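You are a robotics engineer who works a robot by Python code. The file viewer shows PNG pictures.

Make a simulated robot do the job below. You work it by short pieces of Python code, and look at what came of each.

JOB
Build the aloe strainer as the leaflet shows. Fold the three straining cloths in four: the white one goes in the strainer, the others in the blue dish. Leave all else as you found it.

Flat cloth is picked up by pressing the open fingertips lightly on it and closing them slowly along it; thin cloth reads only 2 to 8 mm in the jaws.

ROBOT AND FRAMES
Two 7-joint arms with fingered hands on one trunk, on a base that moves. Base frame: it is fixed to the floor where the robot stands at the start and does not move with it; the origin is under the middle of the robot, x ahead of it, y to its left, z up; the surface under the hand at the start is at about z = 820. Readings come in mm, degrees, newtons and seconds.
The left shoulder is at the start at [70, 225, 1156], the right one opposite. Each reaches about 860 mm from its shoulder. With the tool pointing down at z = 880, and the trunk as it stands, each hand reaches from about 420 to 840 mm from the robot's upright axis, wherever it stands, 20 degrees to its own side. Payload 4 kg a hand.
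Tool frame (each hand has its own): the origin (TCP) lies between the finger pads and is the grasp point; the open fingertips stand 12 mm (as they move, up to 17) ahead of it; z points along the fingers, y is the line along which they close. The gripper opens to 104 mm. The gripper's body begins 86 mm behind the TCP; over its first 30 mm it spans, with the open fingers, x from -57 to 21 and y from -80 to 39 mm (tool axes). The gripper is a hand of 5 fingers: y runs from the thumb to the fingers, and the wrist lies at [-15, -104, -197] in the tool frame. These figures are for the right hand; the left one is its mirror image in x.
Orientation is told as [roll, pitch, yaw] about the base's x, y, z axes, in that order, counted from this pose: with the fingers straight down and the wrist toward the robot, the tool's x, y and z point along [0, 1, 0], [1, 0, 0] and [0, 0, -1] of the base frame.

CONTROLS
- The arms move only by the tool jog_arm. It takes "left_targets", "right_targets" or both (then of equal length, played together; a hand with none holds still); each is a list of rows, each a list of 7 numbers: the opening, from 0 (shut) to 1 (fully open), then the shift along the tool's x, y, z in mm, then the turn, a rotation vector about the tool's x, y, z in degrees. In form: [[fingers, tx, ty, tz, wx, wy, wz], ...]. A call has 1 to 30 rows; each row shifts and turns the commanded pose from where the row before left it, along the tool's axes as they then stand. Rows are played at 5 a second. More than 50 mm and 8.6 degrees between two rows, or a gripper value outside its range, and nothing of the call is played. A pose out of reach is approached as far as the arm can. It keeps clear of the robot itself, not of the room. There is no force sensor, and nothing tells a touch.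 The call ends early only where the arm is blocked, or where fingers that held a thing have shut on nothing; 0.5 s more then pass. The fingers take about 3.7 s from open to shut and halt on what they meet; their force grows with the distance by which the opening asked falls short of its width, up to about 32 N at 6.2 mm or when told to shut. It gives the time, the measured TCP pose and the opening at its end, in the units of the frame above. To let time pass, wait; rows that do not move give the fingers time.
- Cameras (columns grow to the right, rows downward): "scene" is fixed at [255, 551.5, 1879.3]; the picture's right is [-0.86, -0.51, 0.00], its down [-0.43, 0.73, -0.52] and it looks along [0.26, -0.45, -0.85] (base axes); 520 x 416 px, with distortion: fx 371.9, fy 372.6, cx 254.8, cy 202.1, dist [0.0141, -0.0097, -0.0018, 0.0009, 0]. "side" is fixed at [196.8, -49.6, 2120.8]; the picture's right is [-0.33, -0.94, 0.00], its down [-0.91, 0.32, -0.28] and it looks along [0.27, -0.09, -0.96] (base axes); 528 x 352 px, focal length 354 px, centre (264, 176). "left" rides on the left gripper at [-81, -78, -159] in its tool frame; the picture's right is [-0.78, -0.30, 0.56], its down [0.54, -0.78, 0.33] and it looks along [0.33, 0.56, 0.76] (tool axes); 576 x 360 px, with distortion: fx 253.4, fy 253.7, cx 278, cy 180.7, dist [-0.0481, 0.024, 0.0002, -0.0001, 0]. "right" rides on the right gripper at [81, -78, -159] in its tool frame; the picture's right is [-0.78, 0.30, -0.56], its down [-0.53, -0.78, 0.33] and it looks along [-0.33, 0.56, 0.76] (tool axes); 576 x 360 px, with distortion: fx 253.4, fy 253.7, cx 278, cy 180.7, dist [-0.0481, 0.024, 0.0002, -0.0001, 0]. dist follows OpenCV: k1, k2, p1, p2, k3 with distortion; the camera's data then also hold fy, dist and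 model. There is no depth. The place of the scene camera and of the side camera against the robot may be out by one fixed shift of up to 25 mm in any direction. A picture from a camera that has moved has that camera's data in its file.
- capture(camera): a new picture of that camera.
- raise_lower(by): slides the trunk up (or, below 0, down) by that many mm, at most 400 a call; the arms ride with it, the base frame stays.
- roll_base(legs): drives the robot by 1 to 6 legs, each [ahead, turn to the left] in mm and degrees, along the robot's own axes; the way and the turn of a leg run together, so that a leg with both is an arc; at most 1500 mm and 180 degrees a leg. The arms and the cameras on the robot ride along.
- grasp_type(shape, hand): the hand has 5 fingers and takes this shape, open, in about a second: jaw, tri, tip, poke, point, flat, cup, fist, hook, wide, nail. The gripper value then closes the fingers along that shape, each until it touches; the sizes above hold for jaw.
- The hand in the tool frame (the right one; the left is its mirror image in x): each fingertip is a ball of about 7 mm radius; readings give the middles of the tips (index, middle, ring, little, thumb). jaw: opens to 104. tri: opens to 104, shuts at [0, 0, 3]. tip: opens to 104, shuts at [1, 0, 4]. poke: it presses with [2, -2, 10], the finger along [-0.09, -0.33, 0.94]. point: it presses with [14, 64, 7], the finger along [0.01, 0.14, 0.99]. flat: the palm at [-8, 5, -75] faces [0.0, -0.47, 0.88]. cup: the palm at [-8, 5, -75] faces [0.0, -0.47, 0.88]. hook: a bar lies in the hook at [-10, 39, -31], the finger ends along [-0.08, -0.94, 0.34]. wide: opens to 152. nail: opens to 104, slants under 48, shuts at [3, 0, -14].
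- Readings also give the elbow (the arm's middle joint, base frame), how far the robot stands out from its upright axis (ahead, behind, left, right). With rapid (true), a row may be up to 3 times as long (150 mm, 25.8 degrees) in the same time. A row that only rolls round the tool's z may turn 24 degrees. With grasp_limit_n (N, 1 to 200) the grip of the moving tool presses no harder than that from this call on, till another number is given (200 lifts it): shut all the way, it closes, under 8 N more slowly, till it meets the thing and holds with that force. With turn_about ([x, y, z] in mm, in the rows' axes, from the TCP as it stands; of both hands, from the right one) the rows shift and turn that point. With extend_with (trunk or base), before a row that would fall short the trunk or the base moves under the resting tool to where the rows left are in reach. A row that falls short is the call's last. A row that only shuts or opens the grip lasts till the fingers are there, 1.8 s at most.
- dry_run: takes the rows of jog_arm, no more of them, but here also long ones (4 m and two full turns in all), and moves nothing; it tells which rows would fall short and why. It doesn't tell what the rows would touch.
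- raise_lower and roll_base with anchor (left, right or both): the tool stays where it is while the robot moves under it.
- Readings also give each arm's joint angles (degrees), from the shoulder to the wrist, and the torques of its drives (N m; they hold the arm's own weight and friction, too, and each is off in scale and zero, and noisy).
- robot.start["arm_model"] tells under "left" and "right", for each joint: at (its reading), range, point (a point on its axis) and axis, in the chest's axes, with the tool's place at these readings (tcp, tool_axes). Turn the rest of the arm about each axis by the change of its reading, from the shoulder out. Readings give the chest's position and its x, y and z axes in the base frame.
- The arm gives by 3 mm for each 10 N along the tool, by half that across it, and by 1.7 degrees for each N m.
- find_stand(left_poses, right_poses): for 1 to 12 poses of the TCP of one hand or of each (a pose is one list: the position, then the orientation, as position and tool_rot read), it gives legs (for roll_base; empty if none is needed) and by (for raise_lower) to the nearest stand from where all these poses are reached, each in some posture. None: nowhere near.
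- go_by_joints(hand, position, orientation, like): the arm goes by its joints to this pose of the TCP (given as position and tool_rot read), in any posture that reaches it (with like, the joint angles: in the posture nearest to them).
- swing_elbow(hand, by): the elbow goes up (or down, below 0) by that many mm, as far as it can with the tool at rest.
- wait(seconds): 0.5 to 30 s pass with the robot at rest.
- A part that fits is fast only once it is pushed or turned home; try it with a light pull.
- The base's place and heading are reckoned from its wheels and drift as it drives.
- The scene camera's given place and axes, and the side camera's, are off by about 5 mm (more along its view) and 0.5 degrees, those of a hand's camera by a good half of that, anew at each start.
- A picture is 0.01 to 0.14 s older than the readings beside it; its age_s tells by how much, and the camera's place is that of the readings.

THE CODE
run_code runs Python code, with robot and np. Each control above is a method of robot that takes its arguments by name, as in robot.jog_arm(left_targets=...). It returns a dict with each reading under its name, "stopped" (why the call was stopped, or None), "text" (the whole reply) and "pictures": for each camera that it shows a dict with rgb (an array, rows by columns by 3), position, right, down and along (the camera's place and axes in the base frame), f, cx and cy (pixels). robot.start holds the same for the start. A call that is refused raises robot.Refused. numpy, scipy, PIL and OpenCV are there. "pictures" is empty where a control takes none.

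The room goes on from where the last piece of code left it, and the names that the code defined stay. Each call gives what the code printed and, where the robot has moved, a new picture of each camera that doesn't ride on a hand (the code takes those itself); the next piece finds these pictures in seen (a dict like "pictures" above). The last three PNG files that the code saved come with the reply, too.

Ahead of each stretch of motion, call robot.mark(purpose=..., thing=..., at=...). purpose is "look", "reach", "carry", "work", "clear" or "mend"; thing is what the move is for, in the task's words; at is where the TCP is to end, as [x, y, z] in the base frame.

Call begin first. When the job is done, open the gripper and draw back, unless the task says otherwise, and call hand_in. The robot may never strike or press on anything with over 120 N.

Request:
begin()

```text
The code runs in /workdir/runs/start0.
t: 0.0
left_position: [610.7, -2.8, 1014.8]
left_tool_rot: [-0.1, 0.0, 0.0]
left_width: 103.7
left_shape: jaw
left_fingertips: [[-5.6, 58.1, 3.5], [10.4, 59.4, 3.9], [27.8, 59.2, -0.1], [43.0, 57.2, -19.0], [-0.5, -59.7, 1.9]]
left_joint angles: [76.1, 11.2, -61.1, 88.1, 39.2, -98.4, 59.4]
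left_joint torques: [18.51, -2.85, 5.77, 3.1, -0.29, 0.53, 0.09]
left_elbow: [390.0, 272.0, 1087.0]
right_position: [415.8, -432.9, 979.1]
right_tool_rot: [0.0, 0.0, 0.0]
right_width: 103.7
right_shape: jaw
right_fingertips: [[5.1, 58.0, 2.0], [-11.2, 58.9, 4.0], [-28.2, 58.6, -0.1], [-42.4, 57.3, -18.6], [0.0, -59.6, 1.8]]
right_joint angles: [-6.4, 145.1, -33.3, 125.5, 58.1, 2.0, 75.2]
right_joint torques: [7.0, 11.28, 2.13, -3.55, 0.11, 0.08, -0.17]
right_elbow: [116.0, -423.0, 1417.0]
trunk travel left (down, up): [-651.0, 289.0]
robot x, y, heading: [-0.7, -0.5, 0.0]
stands out: [690.0, 270.0, 340.0, 500.0]
chest position: [0.2, -0.2, 1155.9]
chest axes: [[1.0, 0.0, -0.0002], [0.0, 1.0, 0.0001], [0.0002, -0.0001, 1.0]]
at 0 s; pictures: scene, side
```

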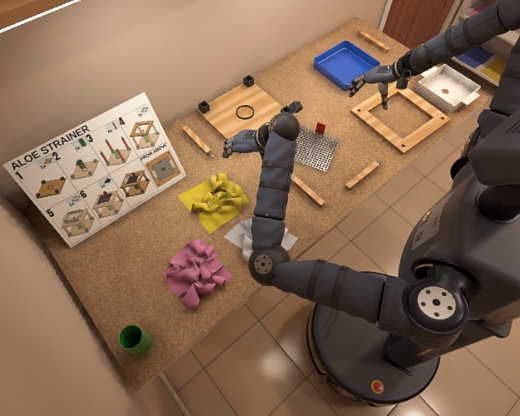

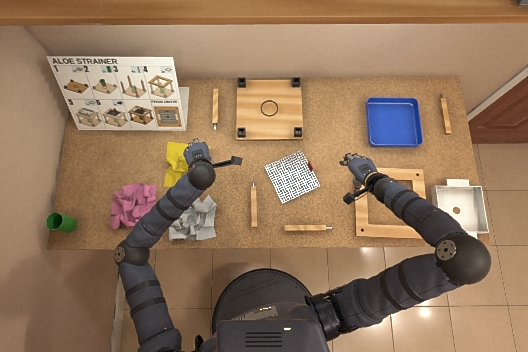

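```python
from PIL import Image
import cv2, json
print(robot.start.keys())
for k,v in robot.start.items():
    if k not in ('pictures','text'): print(k, v)
P={}
for c in ['scene','side','left','right']:
    r=robot.capture(camera=c)
    p=r['pictures'][c]; P[c]=p
    print(c,{k:v for k,v in p.items() if k!='rgb'})
def up(a,s,box=None):
    im=Image.fromarray(a)
    if box: im=im.crop(box)
    return im.resize((int(im.width*s),int(im.height*s)),Image.LANCZOS)
up(P['scene']['rgb'],6,(0,85,200,255)).save('a.png')
up(P['left']['rgb'],2).save('b.png')
up(P['right']['rgb'],2).save('c.png')
```

```text
dict_keys(['stopped', 'text', 't', 'left_position', 'left_tool_rot', 'left_width', 'left_shape', 'left_fingertips', 'left_joint angles', 'left_joint torques', 'left_elbow', 'right_position', 'right_tool_rot', 'right_width', 'right_shape', 'right_fingertips', 'right_joint angles', 'right_joint torques', 'right_elbow', 'trunk travel left (down, up)', 'robot x, y, heading', 'stands out', 'chest position', 'chest axes', 'pictures', 'arm_model'])
stopped None
t 0.0
left_position [610.7, -2.8, 1014.8]
left_tool_rot [-0.1, 0.0, 0.0]
left_width 103.7
left_shape jaw
left_fingertips [[-5.6, 58.1, 3.5], [10.4, 59.4, 3.9], [27.8, 59.2, -0.1], [43.0, 57.2, -19.0], [-0.5, -59.7, 1.9]]
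left_joint angles [76.1, 11.2, -61.1, 88.1, 39.2, -98.4, 59.4]
left_joint torques [18.51, -2.85, 5.77, 3.1, -0.29, 0.53, 0.09]
left_elbow [390.0, 272.0, 1087.0]
right_position [415.8, -432.9, 979.1]
right_tool_rot [0.0, 0.0, 0.0]
right_width 103.7
right_shape jaw
right_fingertips [[5.1, 58.0, 2.0], [-11.2, 58.9, 4.0], [-28.2, 58.6, -0.1], [-42.4, 57.3, -18.6], [0.0, -59.6, 1.8]]
right_joint angles [-6.4, 145.1, -33.3, 125.5, 58.1, 2.0, 75.2]
right_joint torques [7.0, 11.28, 2.13, -3.55, 0.11, 0.08, -0.17]
right_elbow [116.0, -423.0, 1417.0]
trunk travel left (down, up) [-651.0, 289.0]
robot x, y, heading [-0.7, -0.5, 0.0]
stands out [690.0, 270.0, 340.0, 500.0]
chest position [0.2, -0.2, 1155.9]
chest axes [[1.0, 0.0, -0.0002], [0.0, 1.0, 0.0001], [0.0002, -0.0001, 1.0]]
arm_model {'left': {'at': [76.1, 11.23, -61.08, 88.06, 39.18, -98.37, 59.43], 'range': [[-66.0, 170.0], [-23.0, 147.0], [-147.0, 147.0], [2.0, 144.0], [-164.0, 164.0], [-115.0, 115.0], [-172.0, 172.0]], 'point': [[69.8, 155.2, 0.1], [69.8, 225.2, 0.0], [164.1, 244.4, -23.3], [389.7, 272.3, -69.1], [439.6, 192.3, -32.4], [505.7, 12.8, 56.2], [538.9, 12.7, 12.4]], 'axis': [[0.0, -1.0, 0.0001], [0.2401, 0.0001, 0.9708], [-0.9522, -0.1947, 0.2355], [-0.1187, -0.4745, -0.8722], [-0.3136, 0.8514, -0.4205], [-0.6872, -0.5091, -0.5182], [-0.6027, 0.0012, 0.798]], 'slides': [False, False, False, False, False, False, False], 'tcp': [610.4, -2.5, -140.9], 'tool_axes': [[0.0003, 1.0, -0.0013], [1.0, -0.0003, 0.001], [0.001, -0.0013, -1.0]]}, 'right': {'at': [-6.4, 145.12, -33.25, 125.54, 58.13, 1.97, 75.24], 'range': [[-66.0, 170.0], [-23.0, 147.0], [-147.0, 147.0], [2.0, 144.0], [-164.0, 164.0], [-115.0, 115.0], [-172.0, 172.0]], 'point': [[69.8, -154.8, 0.1], [69.8, -224.8, 0.1], [78.8, -281.4, 80.8], [115.8, -422.5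, 261.1], [185.6, -440.4, 190.0], [311.0, -447.5, 20.6], [344.1, -447.5, -23.3]], 'axis': [[0.0, -1.0, 0.0001], [-0.9938, 0.0, 0.1112], [0.0913, -0.5718, 0.8153], [0.5981, 0.6861, 0.4142], [0.5948, -0.0336, -0.8032], [0.7719, -0.255, 0.5823], [0.6022, -0.0003, -0.7984]], 'slides': [False, False, False, False, False, False, False], 'tcp': [415.5, -432.5, -176.6], 'tool_axes': [[0.0003, 1.0, -0.0001], [1.0, -0.0003, 0.0004], [0.0004, -0.0001, -1.0]]}}
scene {'position': array([ 255. ,  551.5, 1879.3]), 'right': array([-0.8613, -0.5081,  0.    ]), 'down': array([-0.4336,  0.735 , -0.5213]), 'along': array([ 0.2648, -0.449 , -0.8534]), 'f': 371.9, 'cx': 254.8, 'cy': 202.1, 'fy': 372.6, 'dist': array([ 0.0141, -0.0097, -0.0018,  0.0009,  0.    ]), 'model': 'radial', 'age_s': 0.092}
side {'position': array([ 196.8,  -49.6, 2120.8]), 'right': array([-0.3287, -0.9445,  0.    ]), 'down': array([-0.9053,  0.315 , -0.285 ]), 'along': array([ 0.2691, -0.0937, -0.9585]), 'f': 354.1, 'cx': 264.0, 'cy': 176.0, 'age_s': 0.078}
left {'position': array([ 531.5,  -83. , 1174.1]), 'right': array([-0.2965, -0.7769, -0.5554]), 'down': array([-0.7764,  0.5348, -0.3335]), 'along': array([ 0.5561,  0.3324, -0.7618]), 'f': 253.4, 'cx': 278.0, 'cy': 180.7, 'fy': 253.7, 'dist': array([-0.0481,  0.024 ,  0.0002, -0.0001,  0.    ]), 'model': 'radial', 'age_s': 0.084}
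right {'position': array([ 337. , -352.2, 1138.8]), 'right': array([ 0.2955, -0.7761,  0.557 ]), 'down': array([-0.7774, -0.5343, -0.3321]), 'along': array([ 0.5553, -0.3349, -0.7612]), 'f': 253.4, 'cx': 278.0, 'cy': 180.7, 'fy': 253.7, 'dist': array([-0.0481,  0.024 ,  0.0002, -0.0001,  0.    ]), 'model': 'radial', 'age_s': 0.085}
at 0 s; pictures: a.png, b.png, c.png
```

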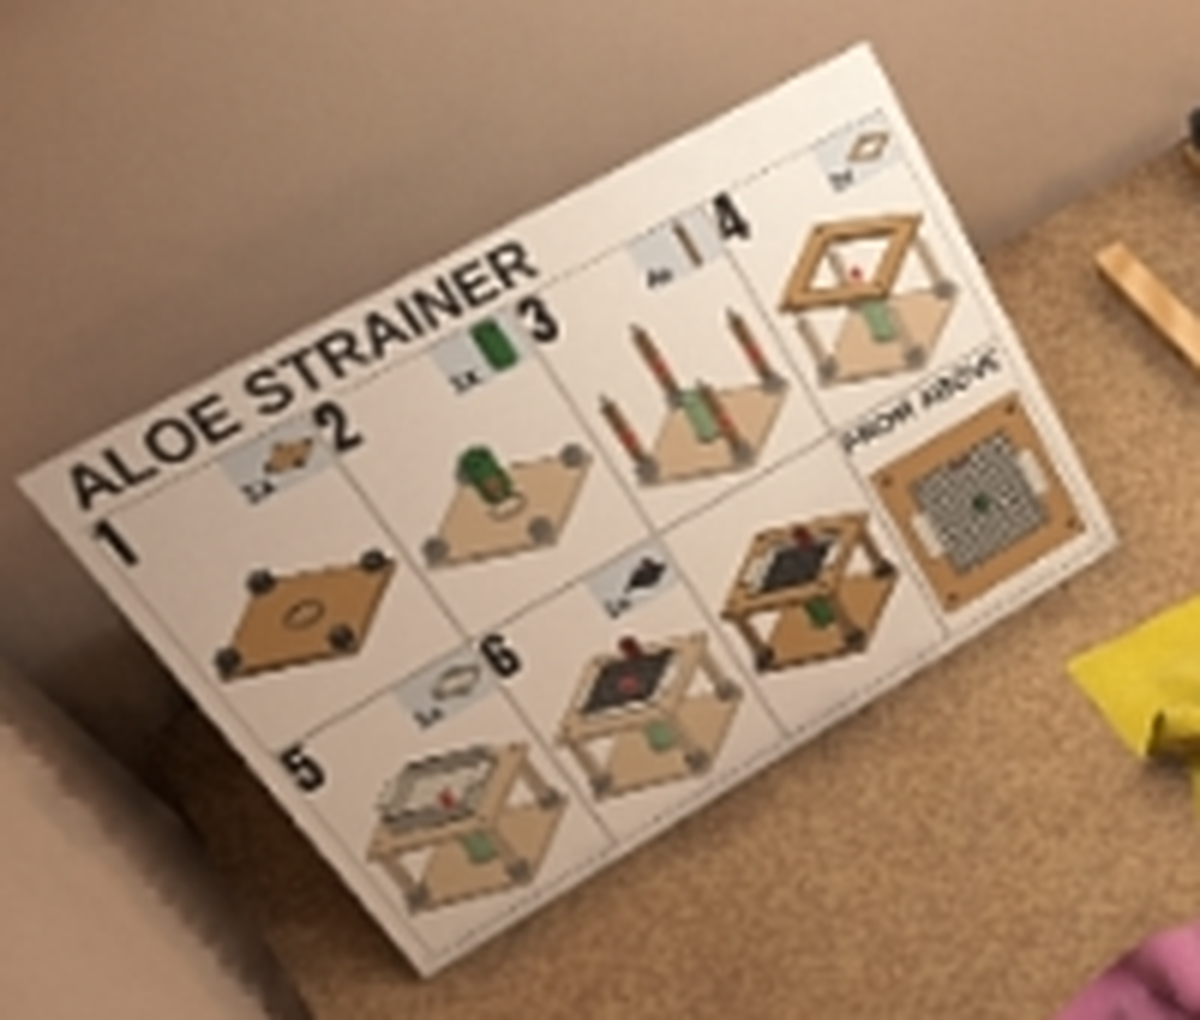

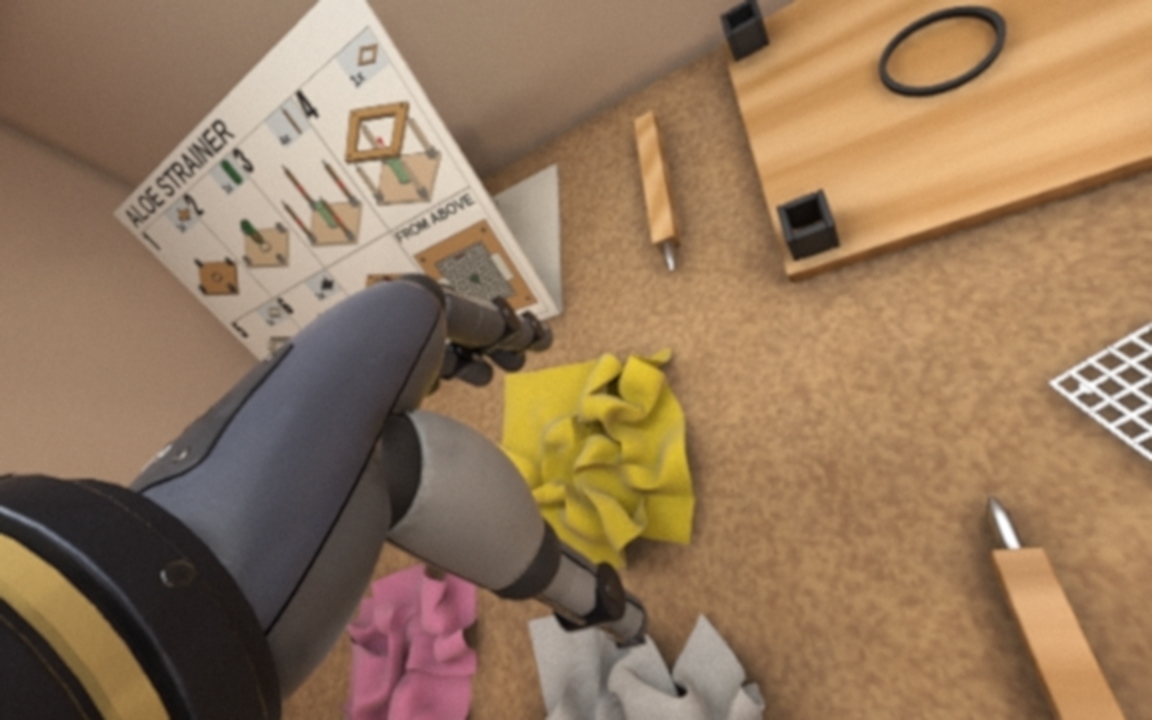

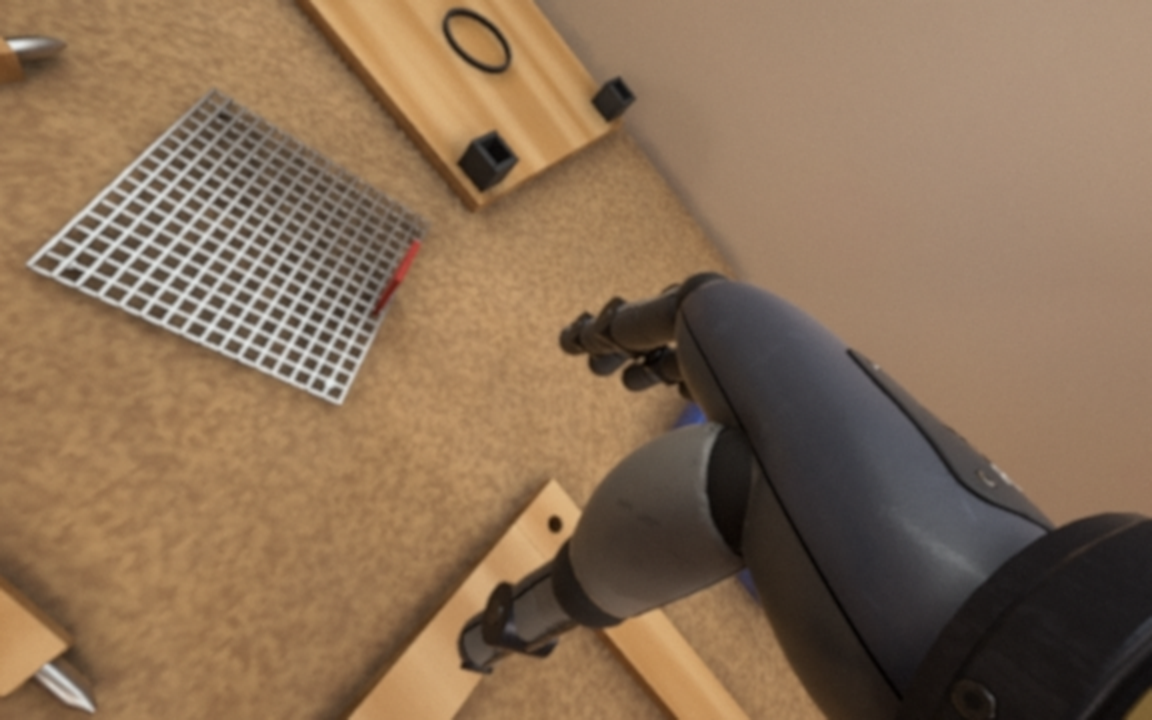

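```python
def cap(c,n=1):
    ps=[robot.capture(camera=c)['pictures'][c] for i in range(n)]
    p=dict(ps[-1]); p['rgb']=np.clip(np.mean([q['rgb'].astype(float) for q in ps],0)+.5,0,255).astype(np.uint8)
    return p
for c in ['scene','side','left','right']: P[c]=cap(c,8)
P0=dict(P)
up(P['side']['rgb'],3).save('a.png')
up(P['scene']['rgb'],3).save('b.png')
# rectify leaflet
def rect(a,quad,W,H):
    M=cv2.getPerspectiveTransform(np.float32(quad),np.float32([[0,0],[W,0],[W,H],[0,H]]))
    return cv2.warpPerspective(a,M,(W,H),flags=cv2.INTER_LANCZOS4)
q=np.array([[15,480],[868,40],[1118,542],[425,980]])/6+[0,85]-0.5
Image.fromarray(rect(P['scene']['rgb'],q,1500,1000)).save('c.png')
```

```text
at 0 s; pictures: a.png, b.png, c.png
```

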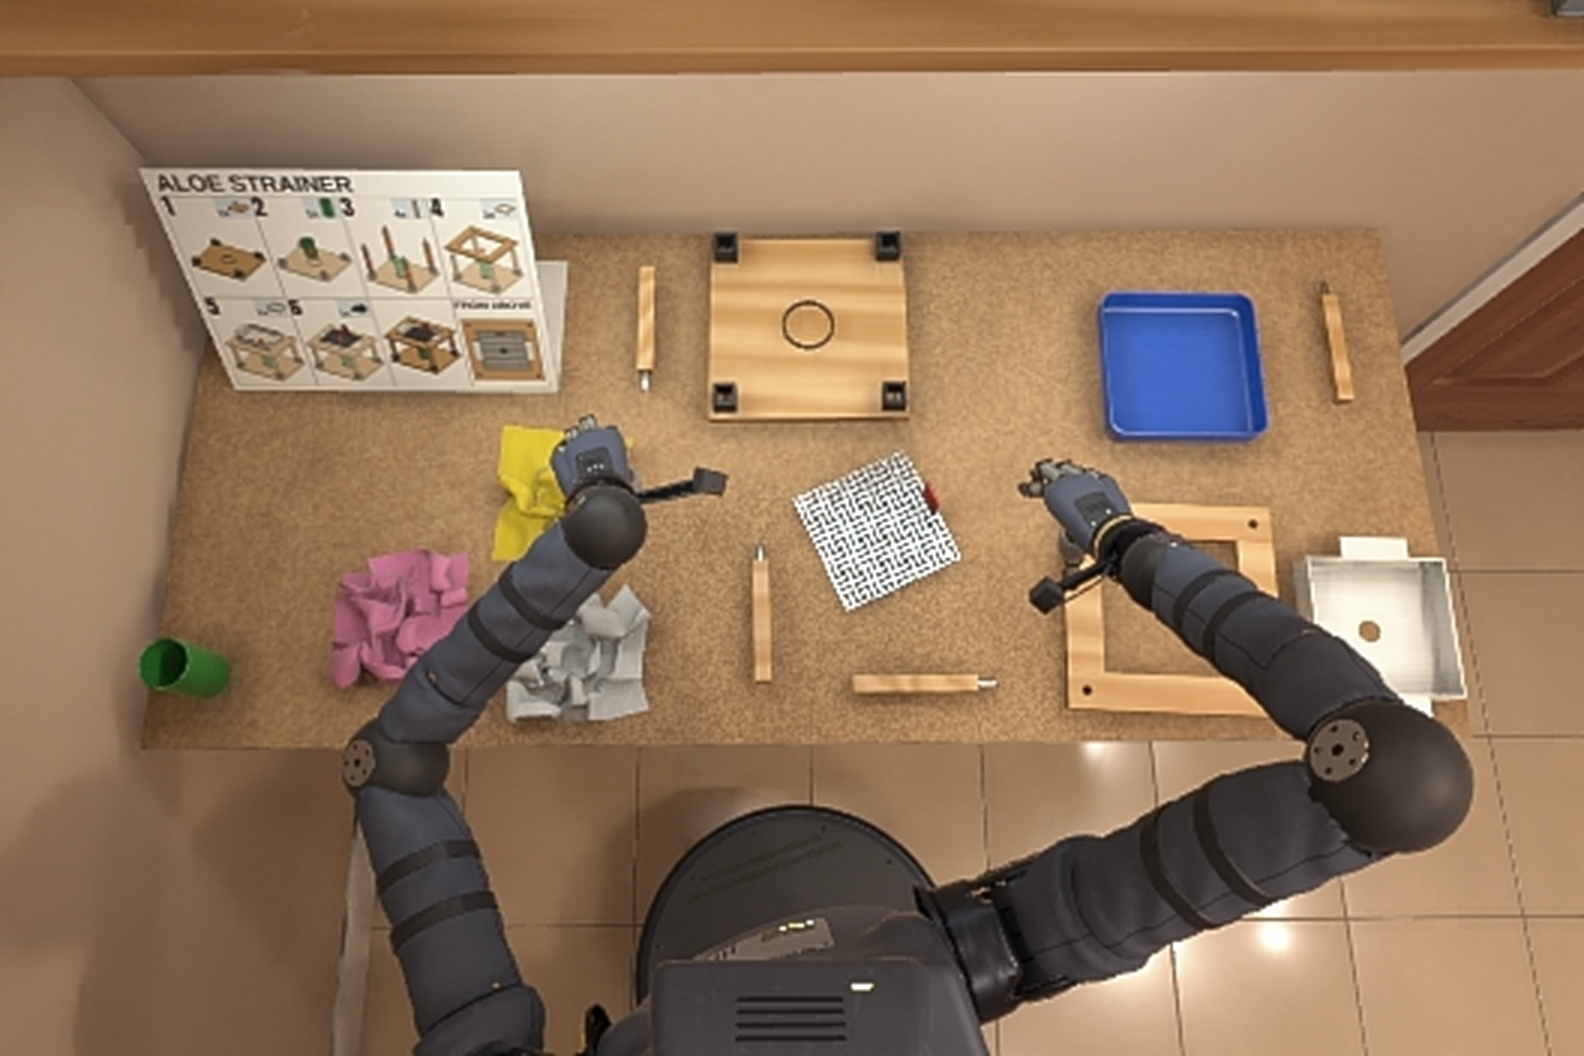

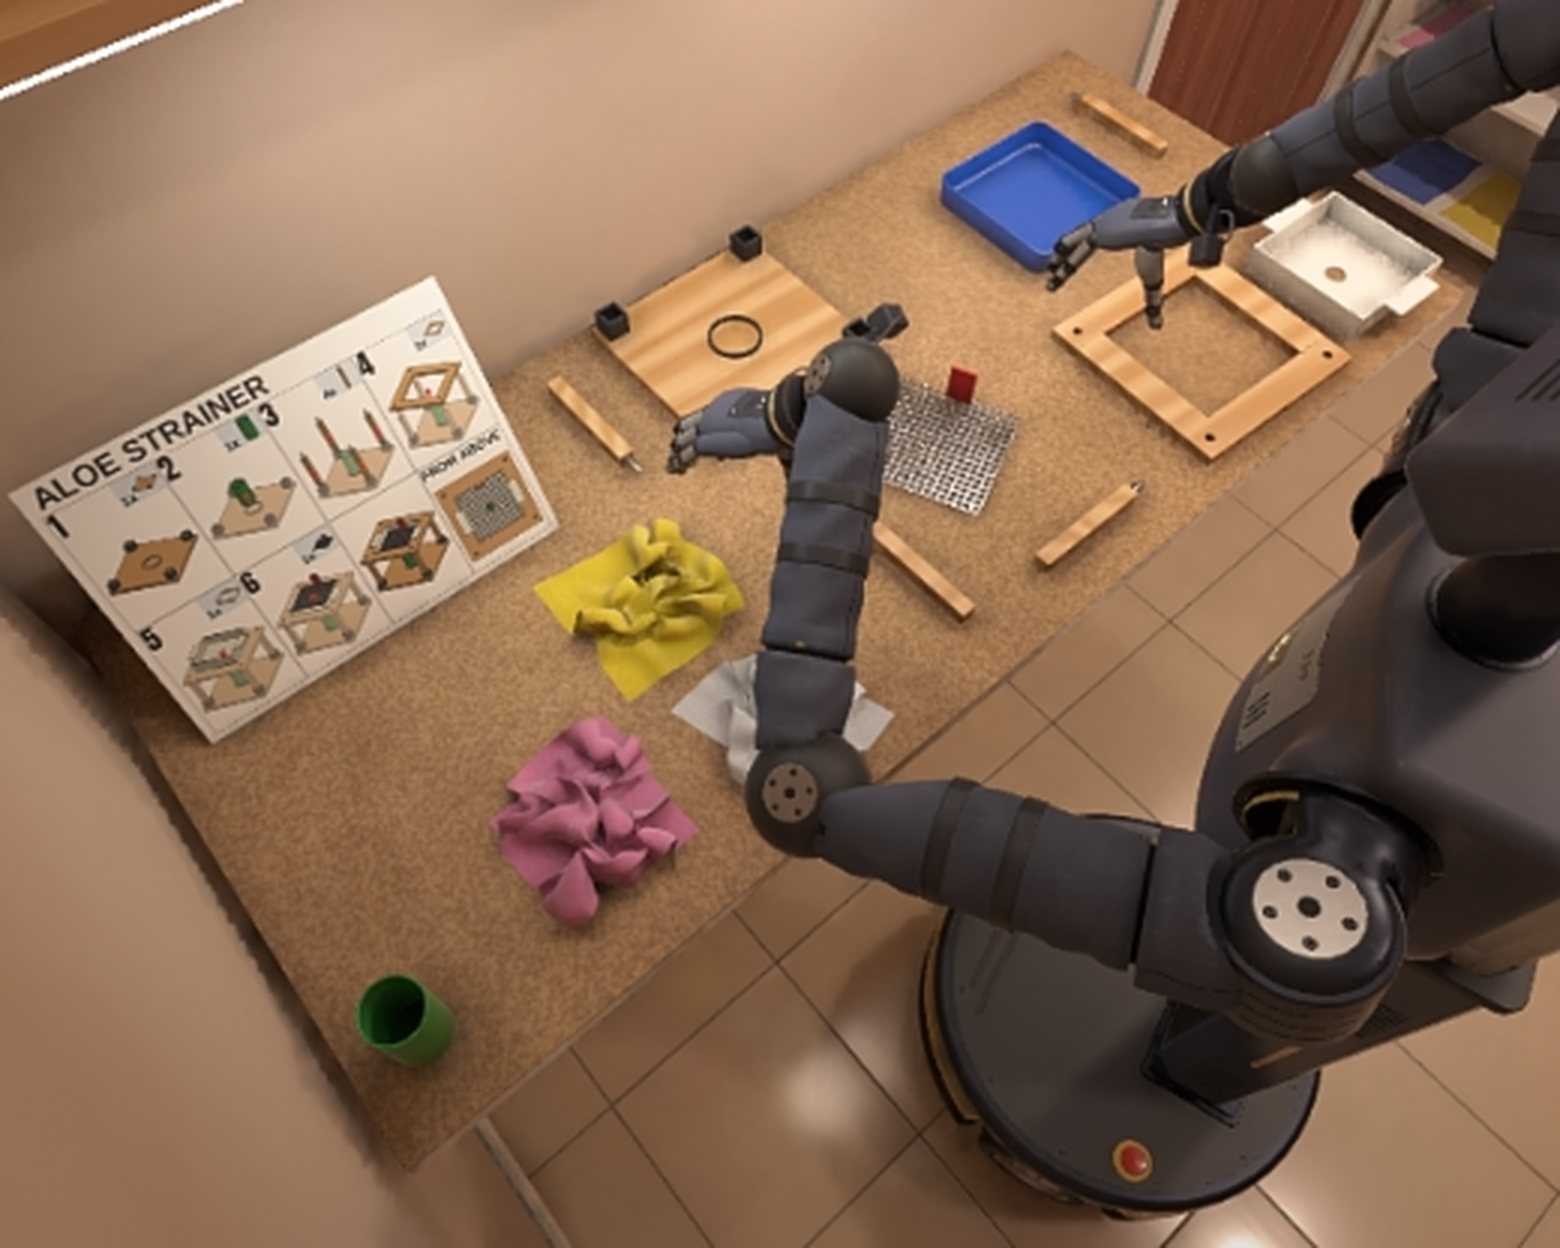

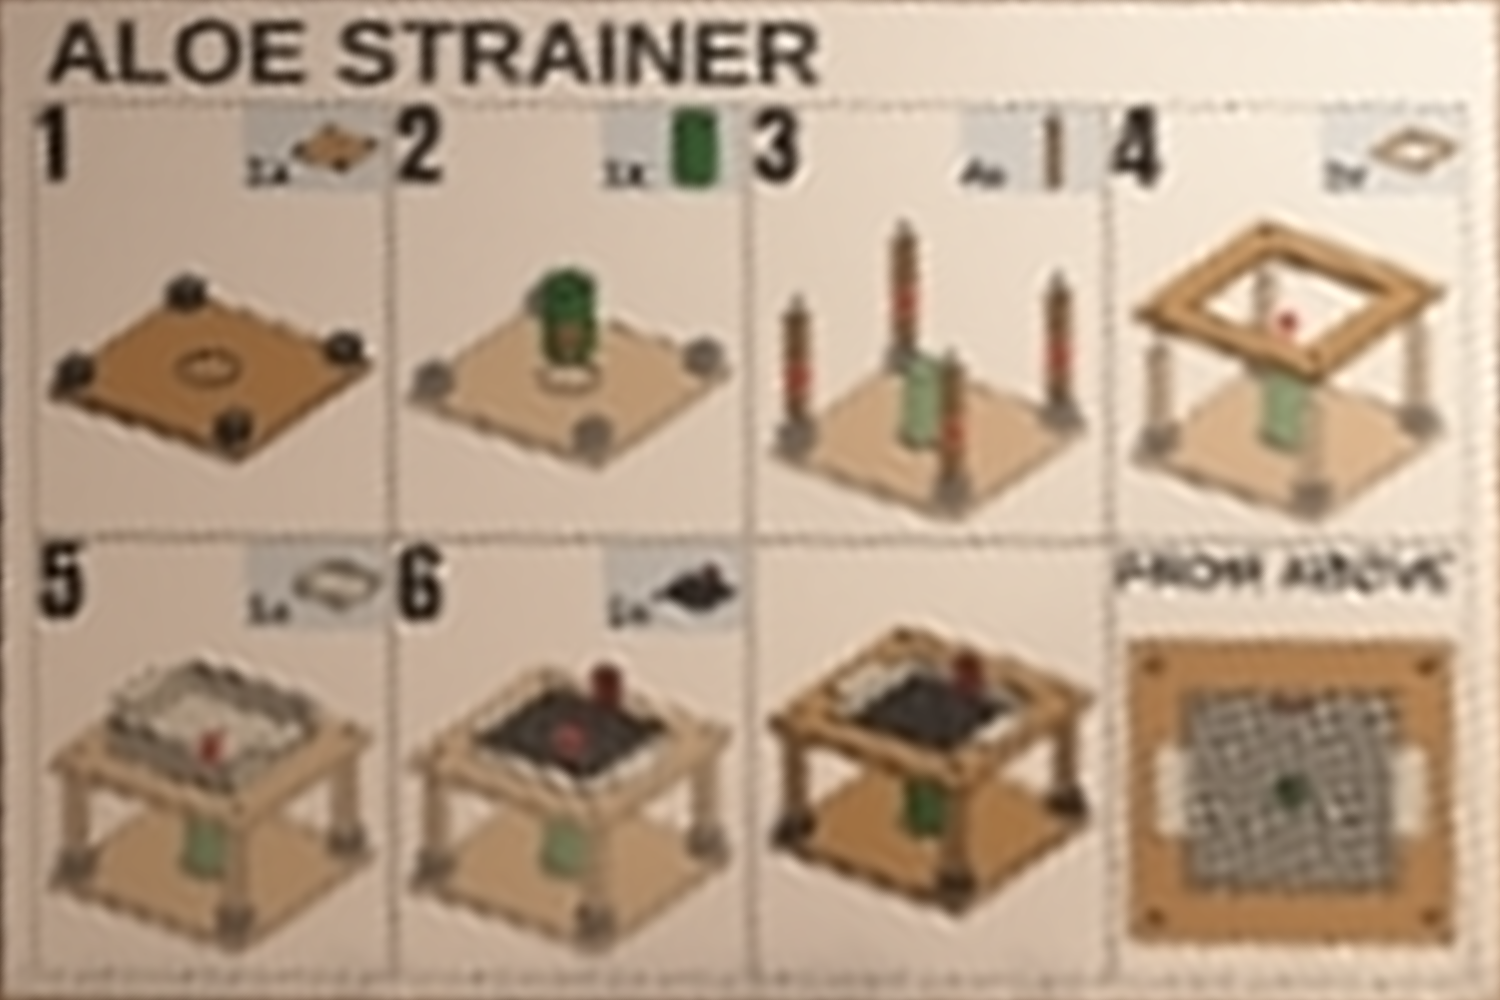

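```python
from scipy.spatial.transform import Rotation as Rot
from scipy.optimize import least_squares
from PIL import ImageDraw
np.set_printoptions(precision=1,suppress=True,linewidth=160)
def camR(p):
    R=np.array([p['right'],p['down'],p['along']],float)
    U_,_,Vt=np.linalg.svd(R); return U_@Vt
def proj(p,X):
    X=np.asarray(X,float); c=(X-p['position'])@camR(p).T
    x=c[...,0]/c[...,2]; y=c[...,1]/c[...,2]
    d=p.get('dist',np.zeros(5)); r2=x*x+y*y
    k=1+d[0]*r2+d[1]*r2**2+d[4]*r2**3
    xd=x*k+2*d[2]*x*y+d[3]*(r2+2*x*x); yd=y*k+d[2]*(r2+2*y*y)+2*d[3]*x*y
    return np.stack([p['f']*xd+p['cx'],p.get('fy',p['f'])*yd+p['cy']],-1)
def ray(p,uv):
    uv=np.asarray(uv,float)
    xd=(uv[...,0]-p['cx'])/p['f']; yd=(uv[...,1]-p['cy'])/p.get('fy',p['f'])
    d=p.get('dist',np.zeros(5)); x=xd.copy(); y=yd.copy()
    for i in range(20):
        r2=x*x+y*y;k=1+d[0]*r2+d[1]*r2**2+d[4]*r2**3
        x=(xd-2*d[2]*x*y-d[3]*(r2+2*x*x))/k; y=(yd-d[2]*(r2+2*y*y)-2*d[3]*x*y)/k
    v=np.stack([x,y,np.ones_like(x)],-1)@camR(p)
    return v/np.linalg.norm(v,axis=-1,keepdims=True)
def onz(p,uv,z):
    v=ray(p,uv); t=(z-p['position'][2])/v[...,2]
    return p['position']+v*np.asarray(t)[...,None]
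def tri(obs):
    A=np.zeros((3,3));b=np.zeros(3)
    for p,uv in obs:
        v=ray(p,uv);M=np.eye(3)-np.outer(v,v);A+=M;b+=M@p['position']
    X=np.linalg.solve(A,b)
    return X,[np.linalg.norm(np.cross(X-p['position'],ray(p,uv))) for p,uv in obs]
# table frame: a = right, b = ahead
TH=np.radians(-19.2)
Bv=np.array([np.cos(TH),np.sin(TH),0]); Av=np.array([np.sin(TH),-np.cos(TH),0]); Zv=np.array([0,0,1.])
TM=np.array([Av,Bv,Zv])
def T2W(t): return np.asarray(t,float)@TM
def W2T(w): return np.asarray(w,float)@TM.T
def ortho(p,a0,a1,b0,b1,z,s=1.,grid=50,lab=True):
    W=int((a1-a0)*s);H=int((b1-b0)*s)
    aa,bb=np.meshgrid(a0+(np.arange(W)+.5)/s,b1-(np.arange(H)+.5)/s)
    X=T2W(np.stack([aa,bb,np.full_like(aa,z)],-1))
    uv=proj(p,X).astype(np.float32)
    c=(X-p['position'])@camR(p).T
    uv[(c[...,2]<=0)|(np.hypot(c[...,0],c[...,1])>1.6*c[...,2])]=-100
    im=Image.fromarray(cv2.remap(p['rgb'],uv[...,0],uv[...,1],cv2.INTER_CUBIC))
    if grid:
        d=ImageDraw.Draw(im,'RGBA')
        for a in range(int(np.ceil(a0/grid)*grid),int(a1)+1,grid):
            d.line([((a-a0)*s,0),((a-a0)*s,H)],fill=(0,255,255,70)); d.text(((a-a0)*s+2,2),str(a),fill=(255,255,255,255))
        for b in range(int(np.ceil(b0/grid)*grid),int(b1)+1,grid):
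            d.line([(0,(b1-b)*s),(W,(b1-b)*s)],fill=(0,255,255,70)); d.text((2,(b1-b)*s+2),str(b),fill=(255,255,255,255))
    return im
ortho(P['side'],-800,850,200,950,820,1).save('a.png')
ortho(P['scene'],-800,850,200,950,820,1).save('b.png')
l=ortho(P['left'],-800,850,200,950,820,1);r=ortho(P['right'],-800,850,200,950,820,1)
im=Image.new('RGB',(1650,1500));im.paste(l,(0,0));im.paste(r,(0,750));im.save('c.png')
```

```text
code3:44: RuntimeWarning: overflow encountered in cast
  uv=proj(p,X).astype(np.float32)
at 0 s; pictures: a.png, b.png, c.png
```

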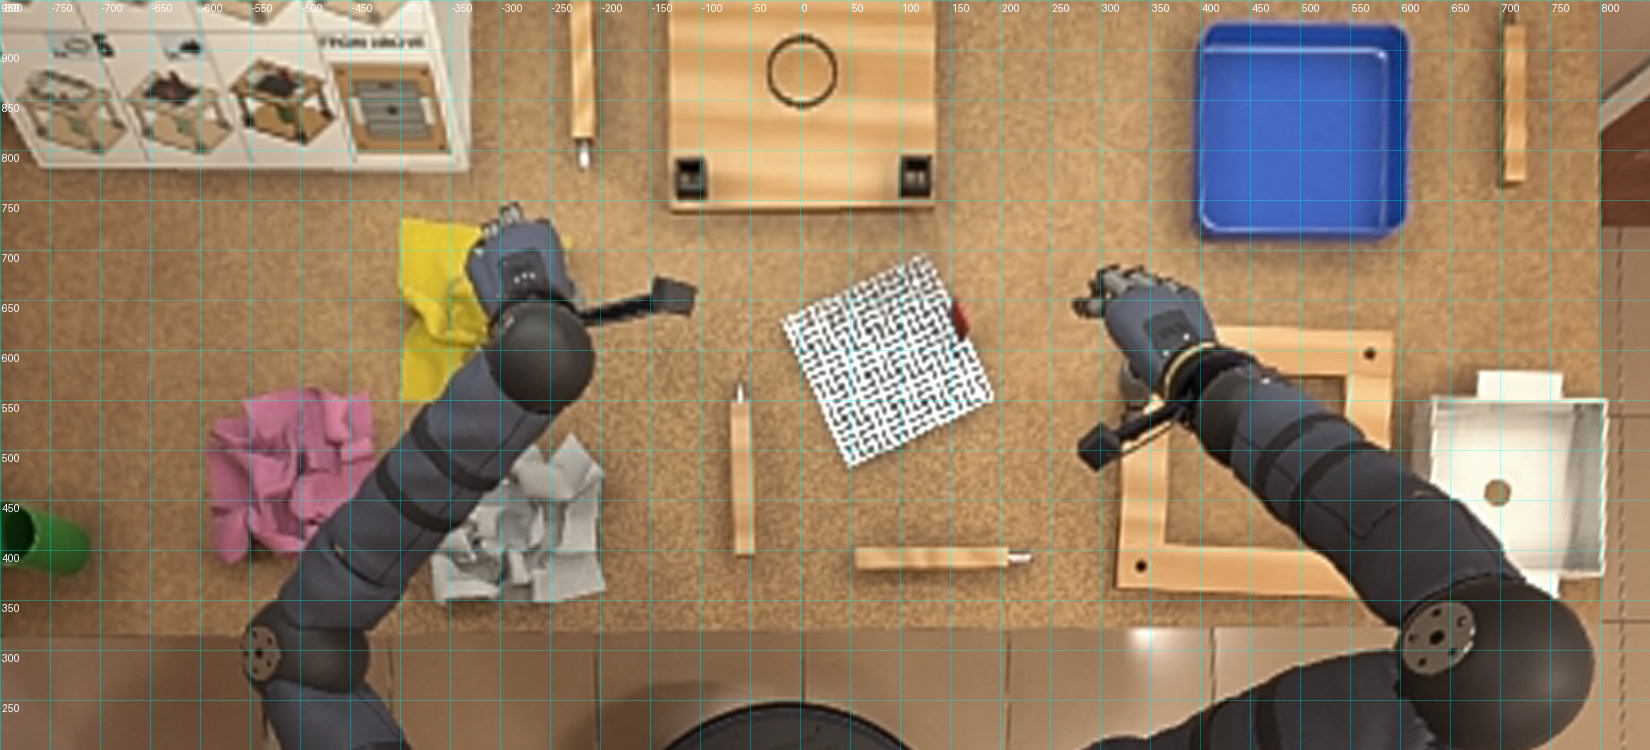

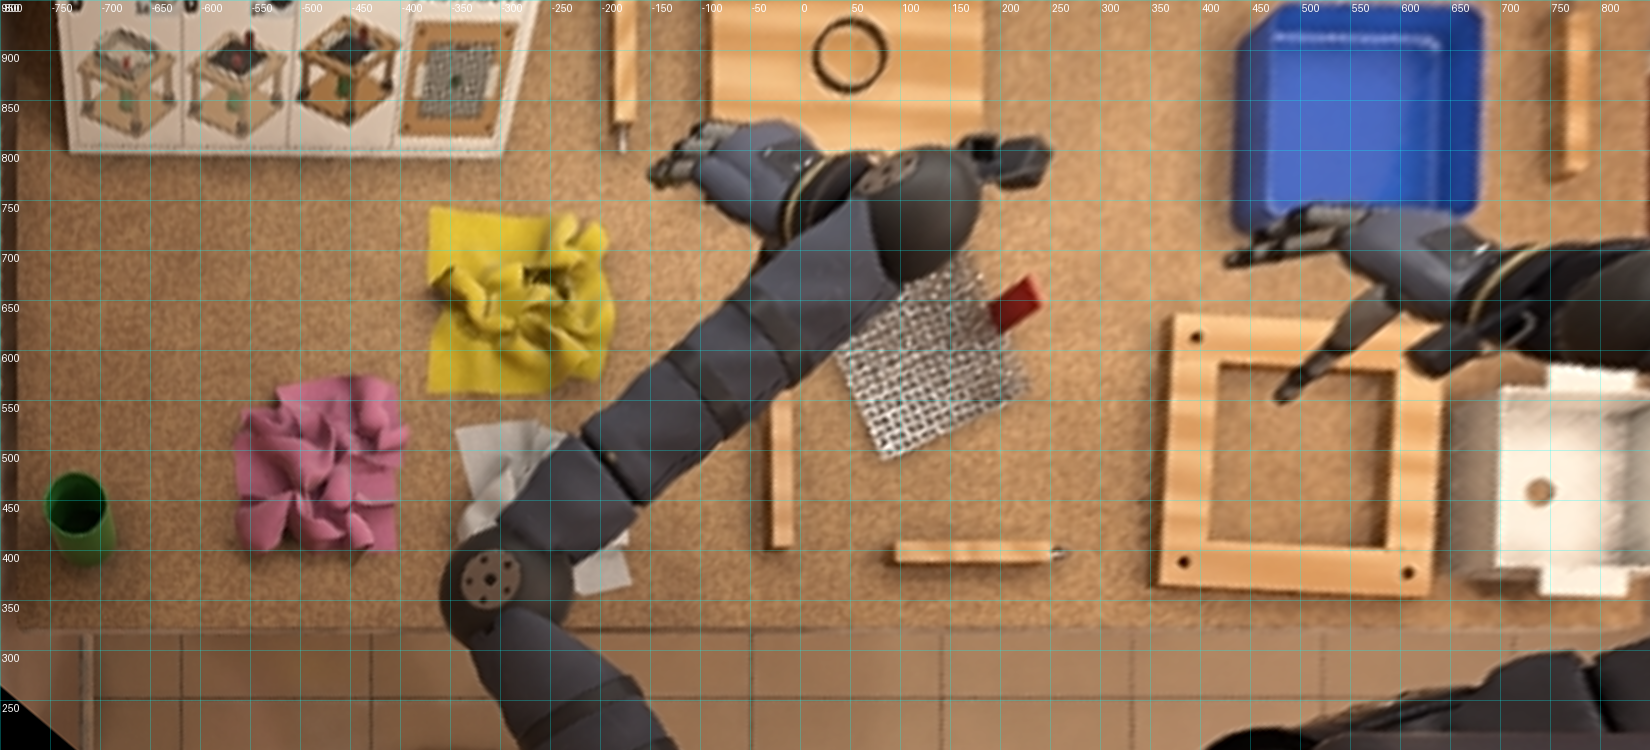

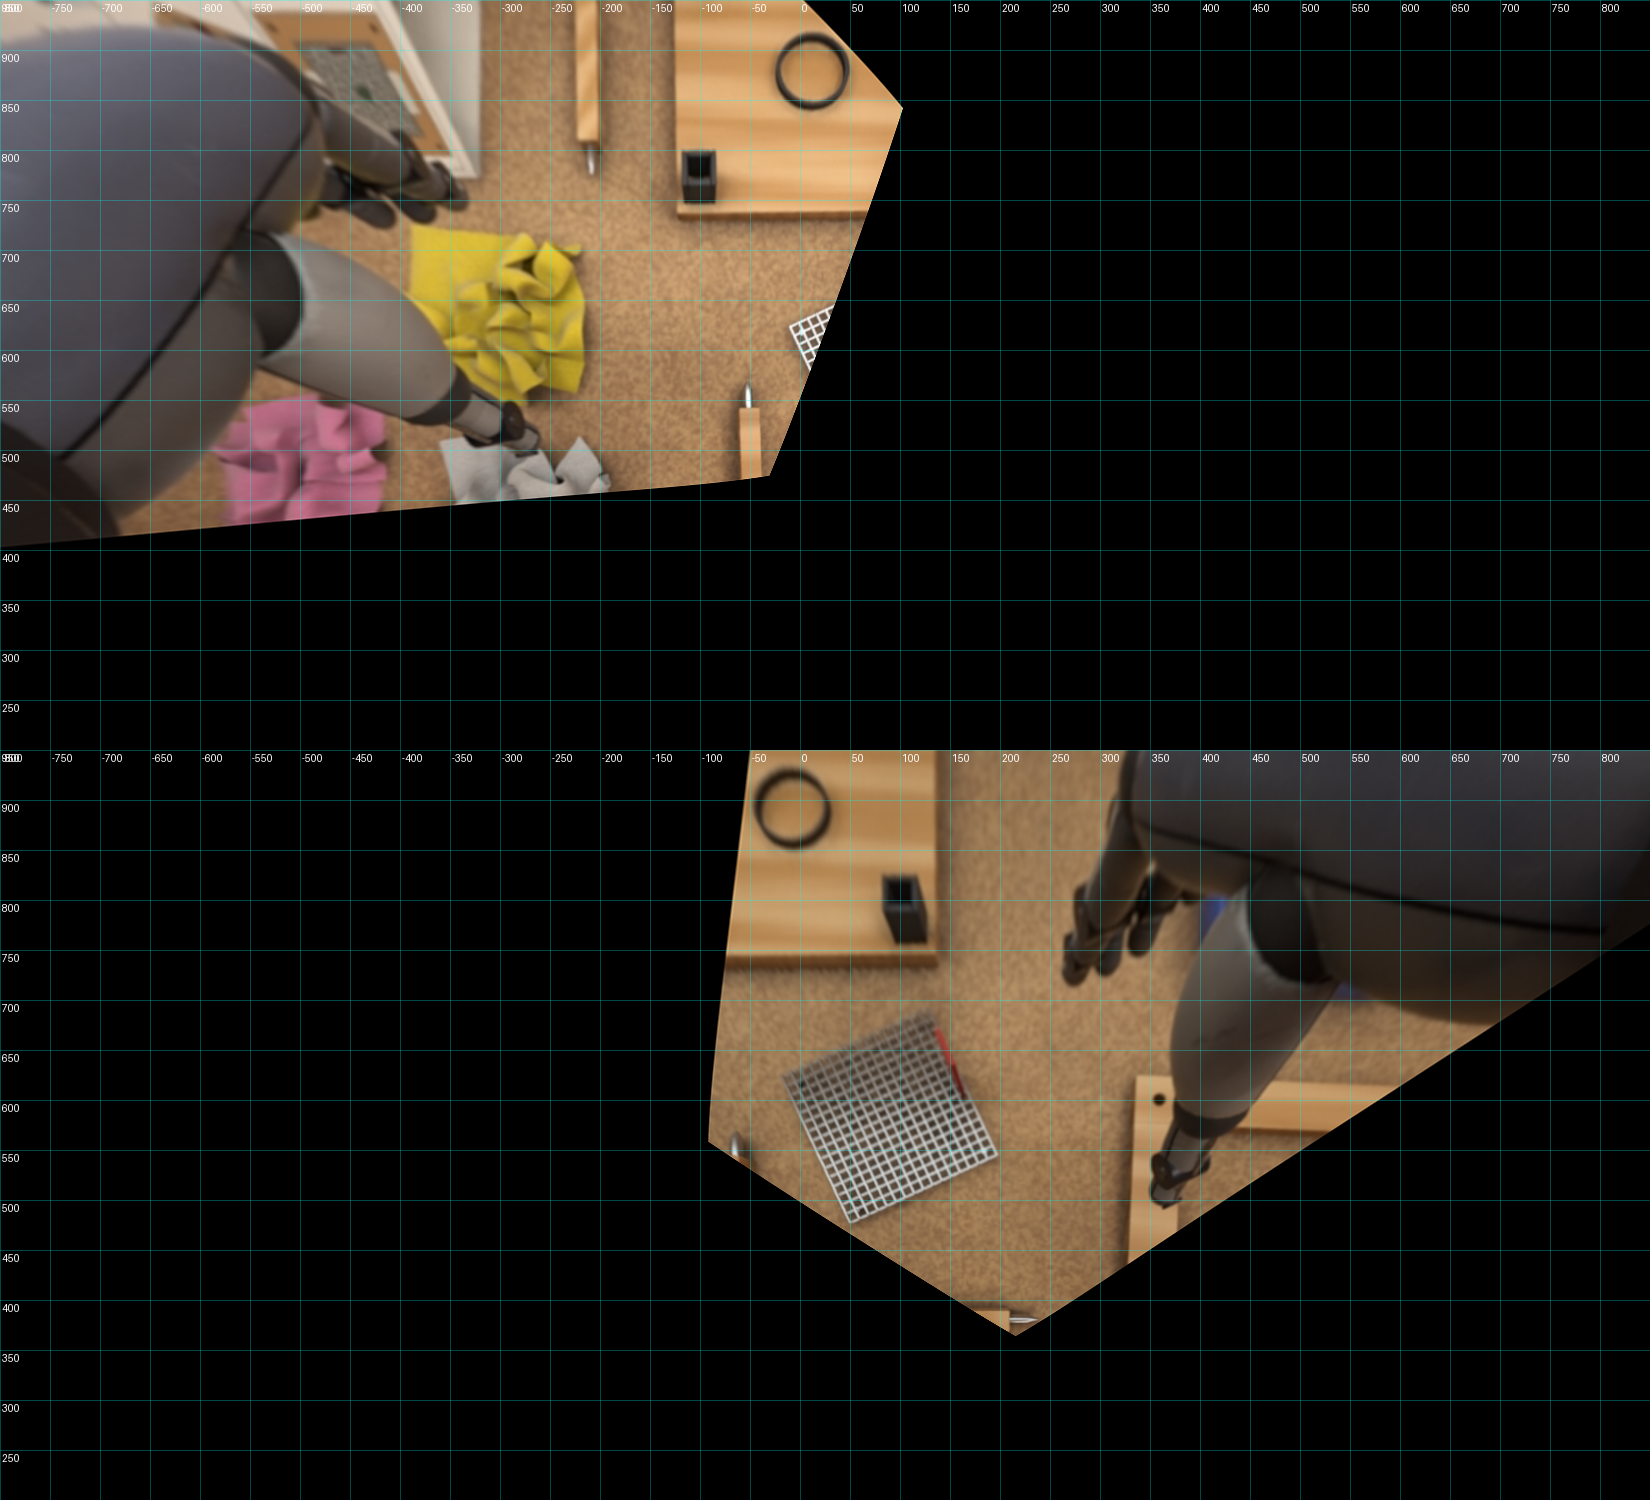

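```python
import warnings; warnings.filterwarnings('ignore')
def zoom(p,box,s,grid=10):
    x0,y0,x1,y1=box
    a=p['rgb']
    W=int((x1-x0)*s);H=int((y1-y0)*s)
    xx,yy=np.meshgrid(x0+np.arange(W)/s,y0+np.arange(H)/s)
    im=Image.fromarray(cv2.remap(a,xx.astype(np.float32),yy.astype(np.float32),cv2.INTER_CUBIC))
    if grid:
        d=ImageDraw.Draw(im,'RGBA')
        for x in range(int(np.ceil(x0/grid)*grid),int(x1)+1,grid):
            d.line([((x-x0)*s,0),((x-x0)*s,H)],fill=(0,255,255,50)); d.text(((x-x0)*s+2,2),str(x),fill=(255,255,255,255))
        for y in range(int(np.ceil(y0/grid)*grid),int(y1)+1,grid):
            d.line([(0,(y-y0)*s),(W,(y-y0)*s)],fill=(0,255,255,50)); d.text((2,(y-y0)*s+2),str(y),fill=(255,255,255,255))
    return im
def tile(ims,cols):
    w=max(i.width for i in ims);h=max(i.height for i in ims)
    rows=(len(ims)+cols-1)//cols
    out=Image.new('RGB',(w*cols,h*rows))
    for k,i in enumerate(ims): out.paste(i,((k%cols)*w,(k//cols)*h))
    return out
tile([ortho(P[c],-420,-20,500,1050,820,2) for c in ['side','left']],2).save('a.png')
tile([ortho(P[c],-50,400,350,1050,820,1.8) for c in ['side','right']],2).save('b.png')
ortho(P['scene'],-420,450,350,1070,820,1.8).save('c.png')
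```

```text
at 0 s; pictures: a.png, b.png, c.png
```

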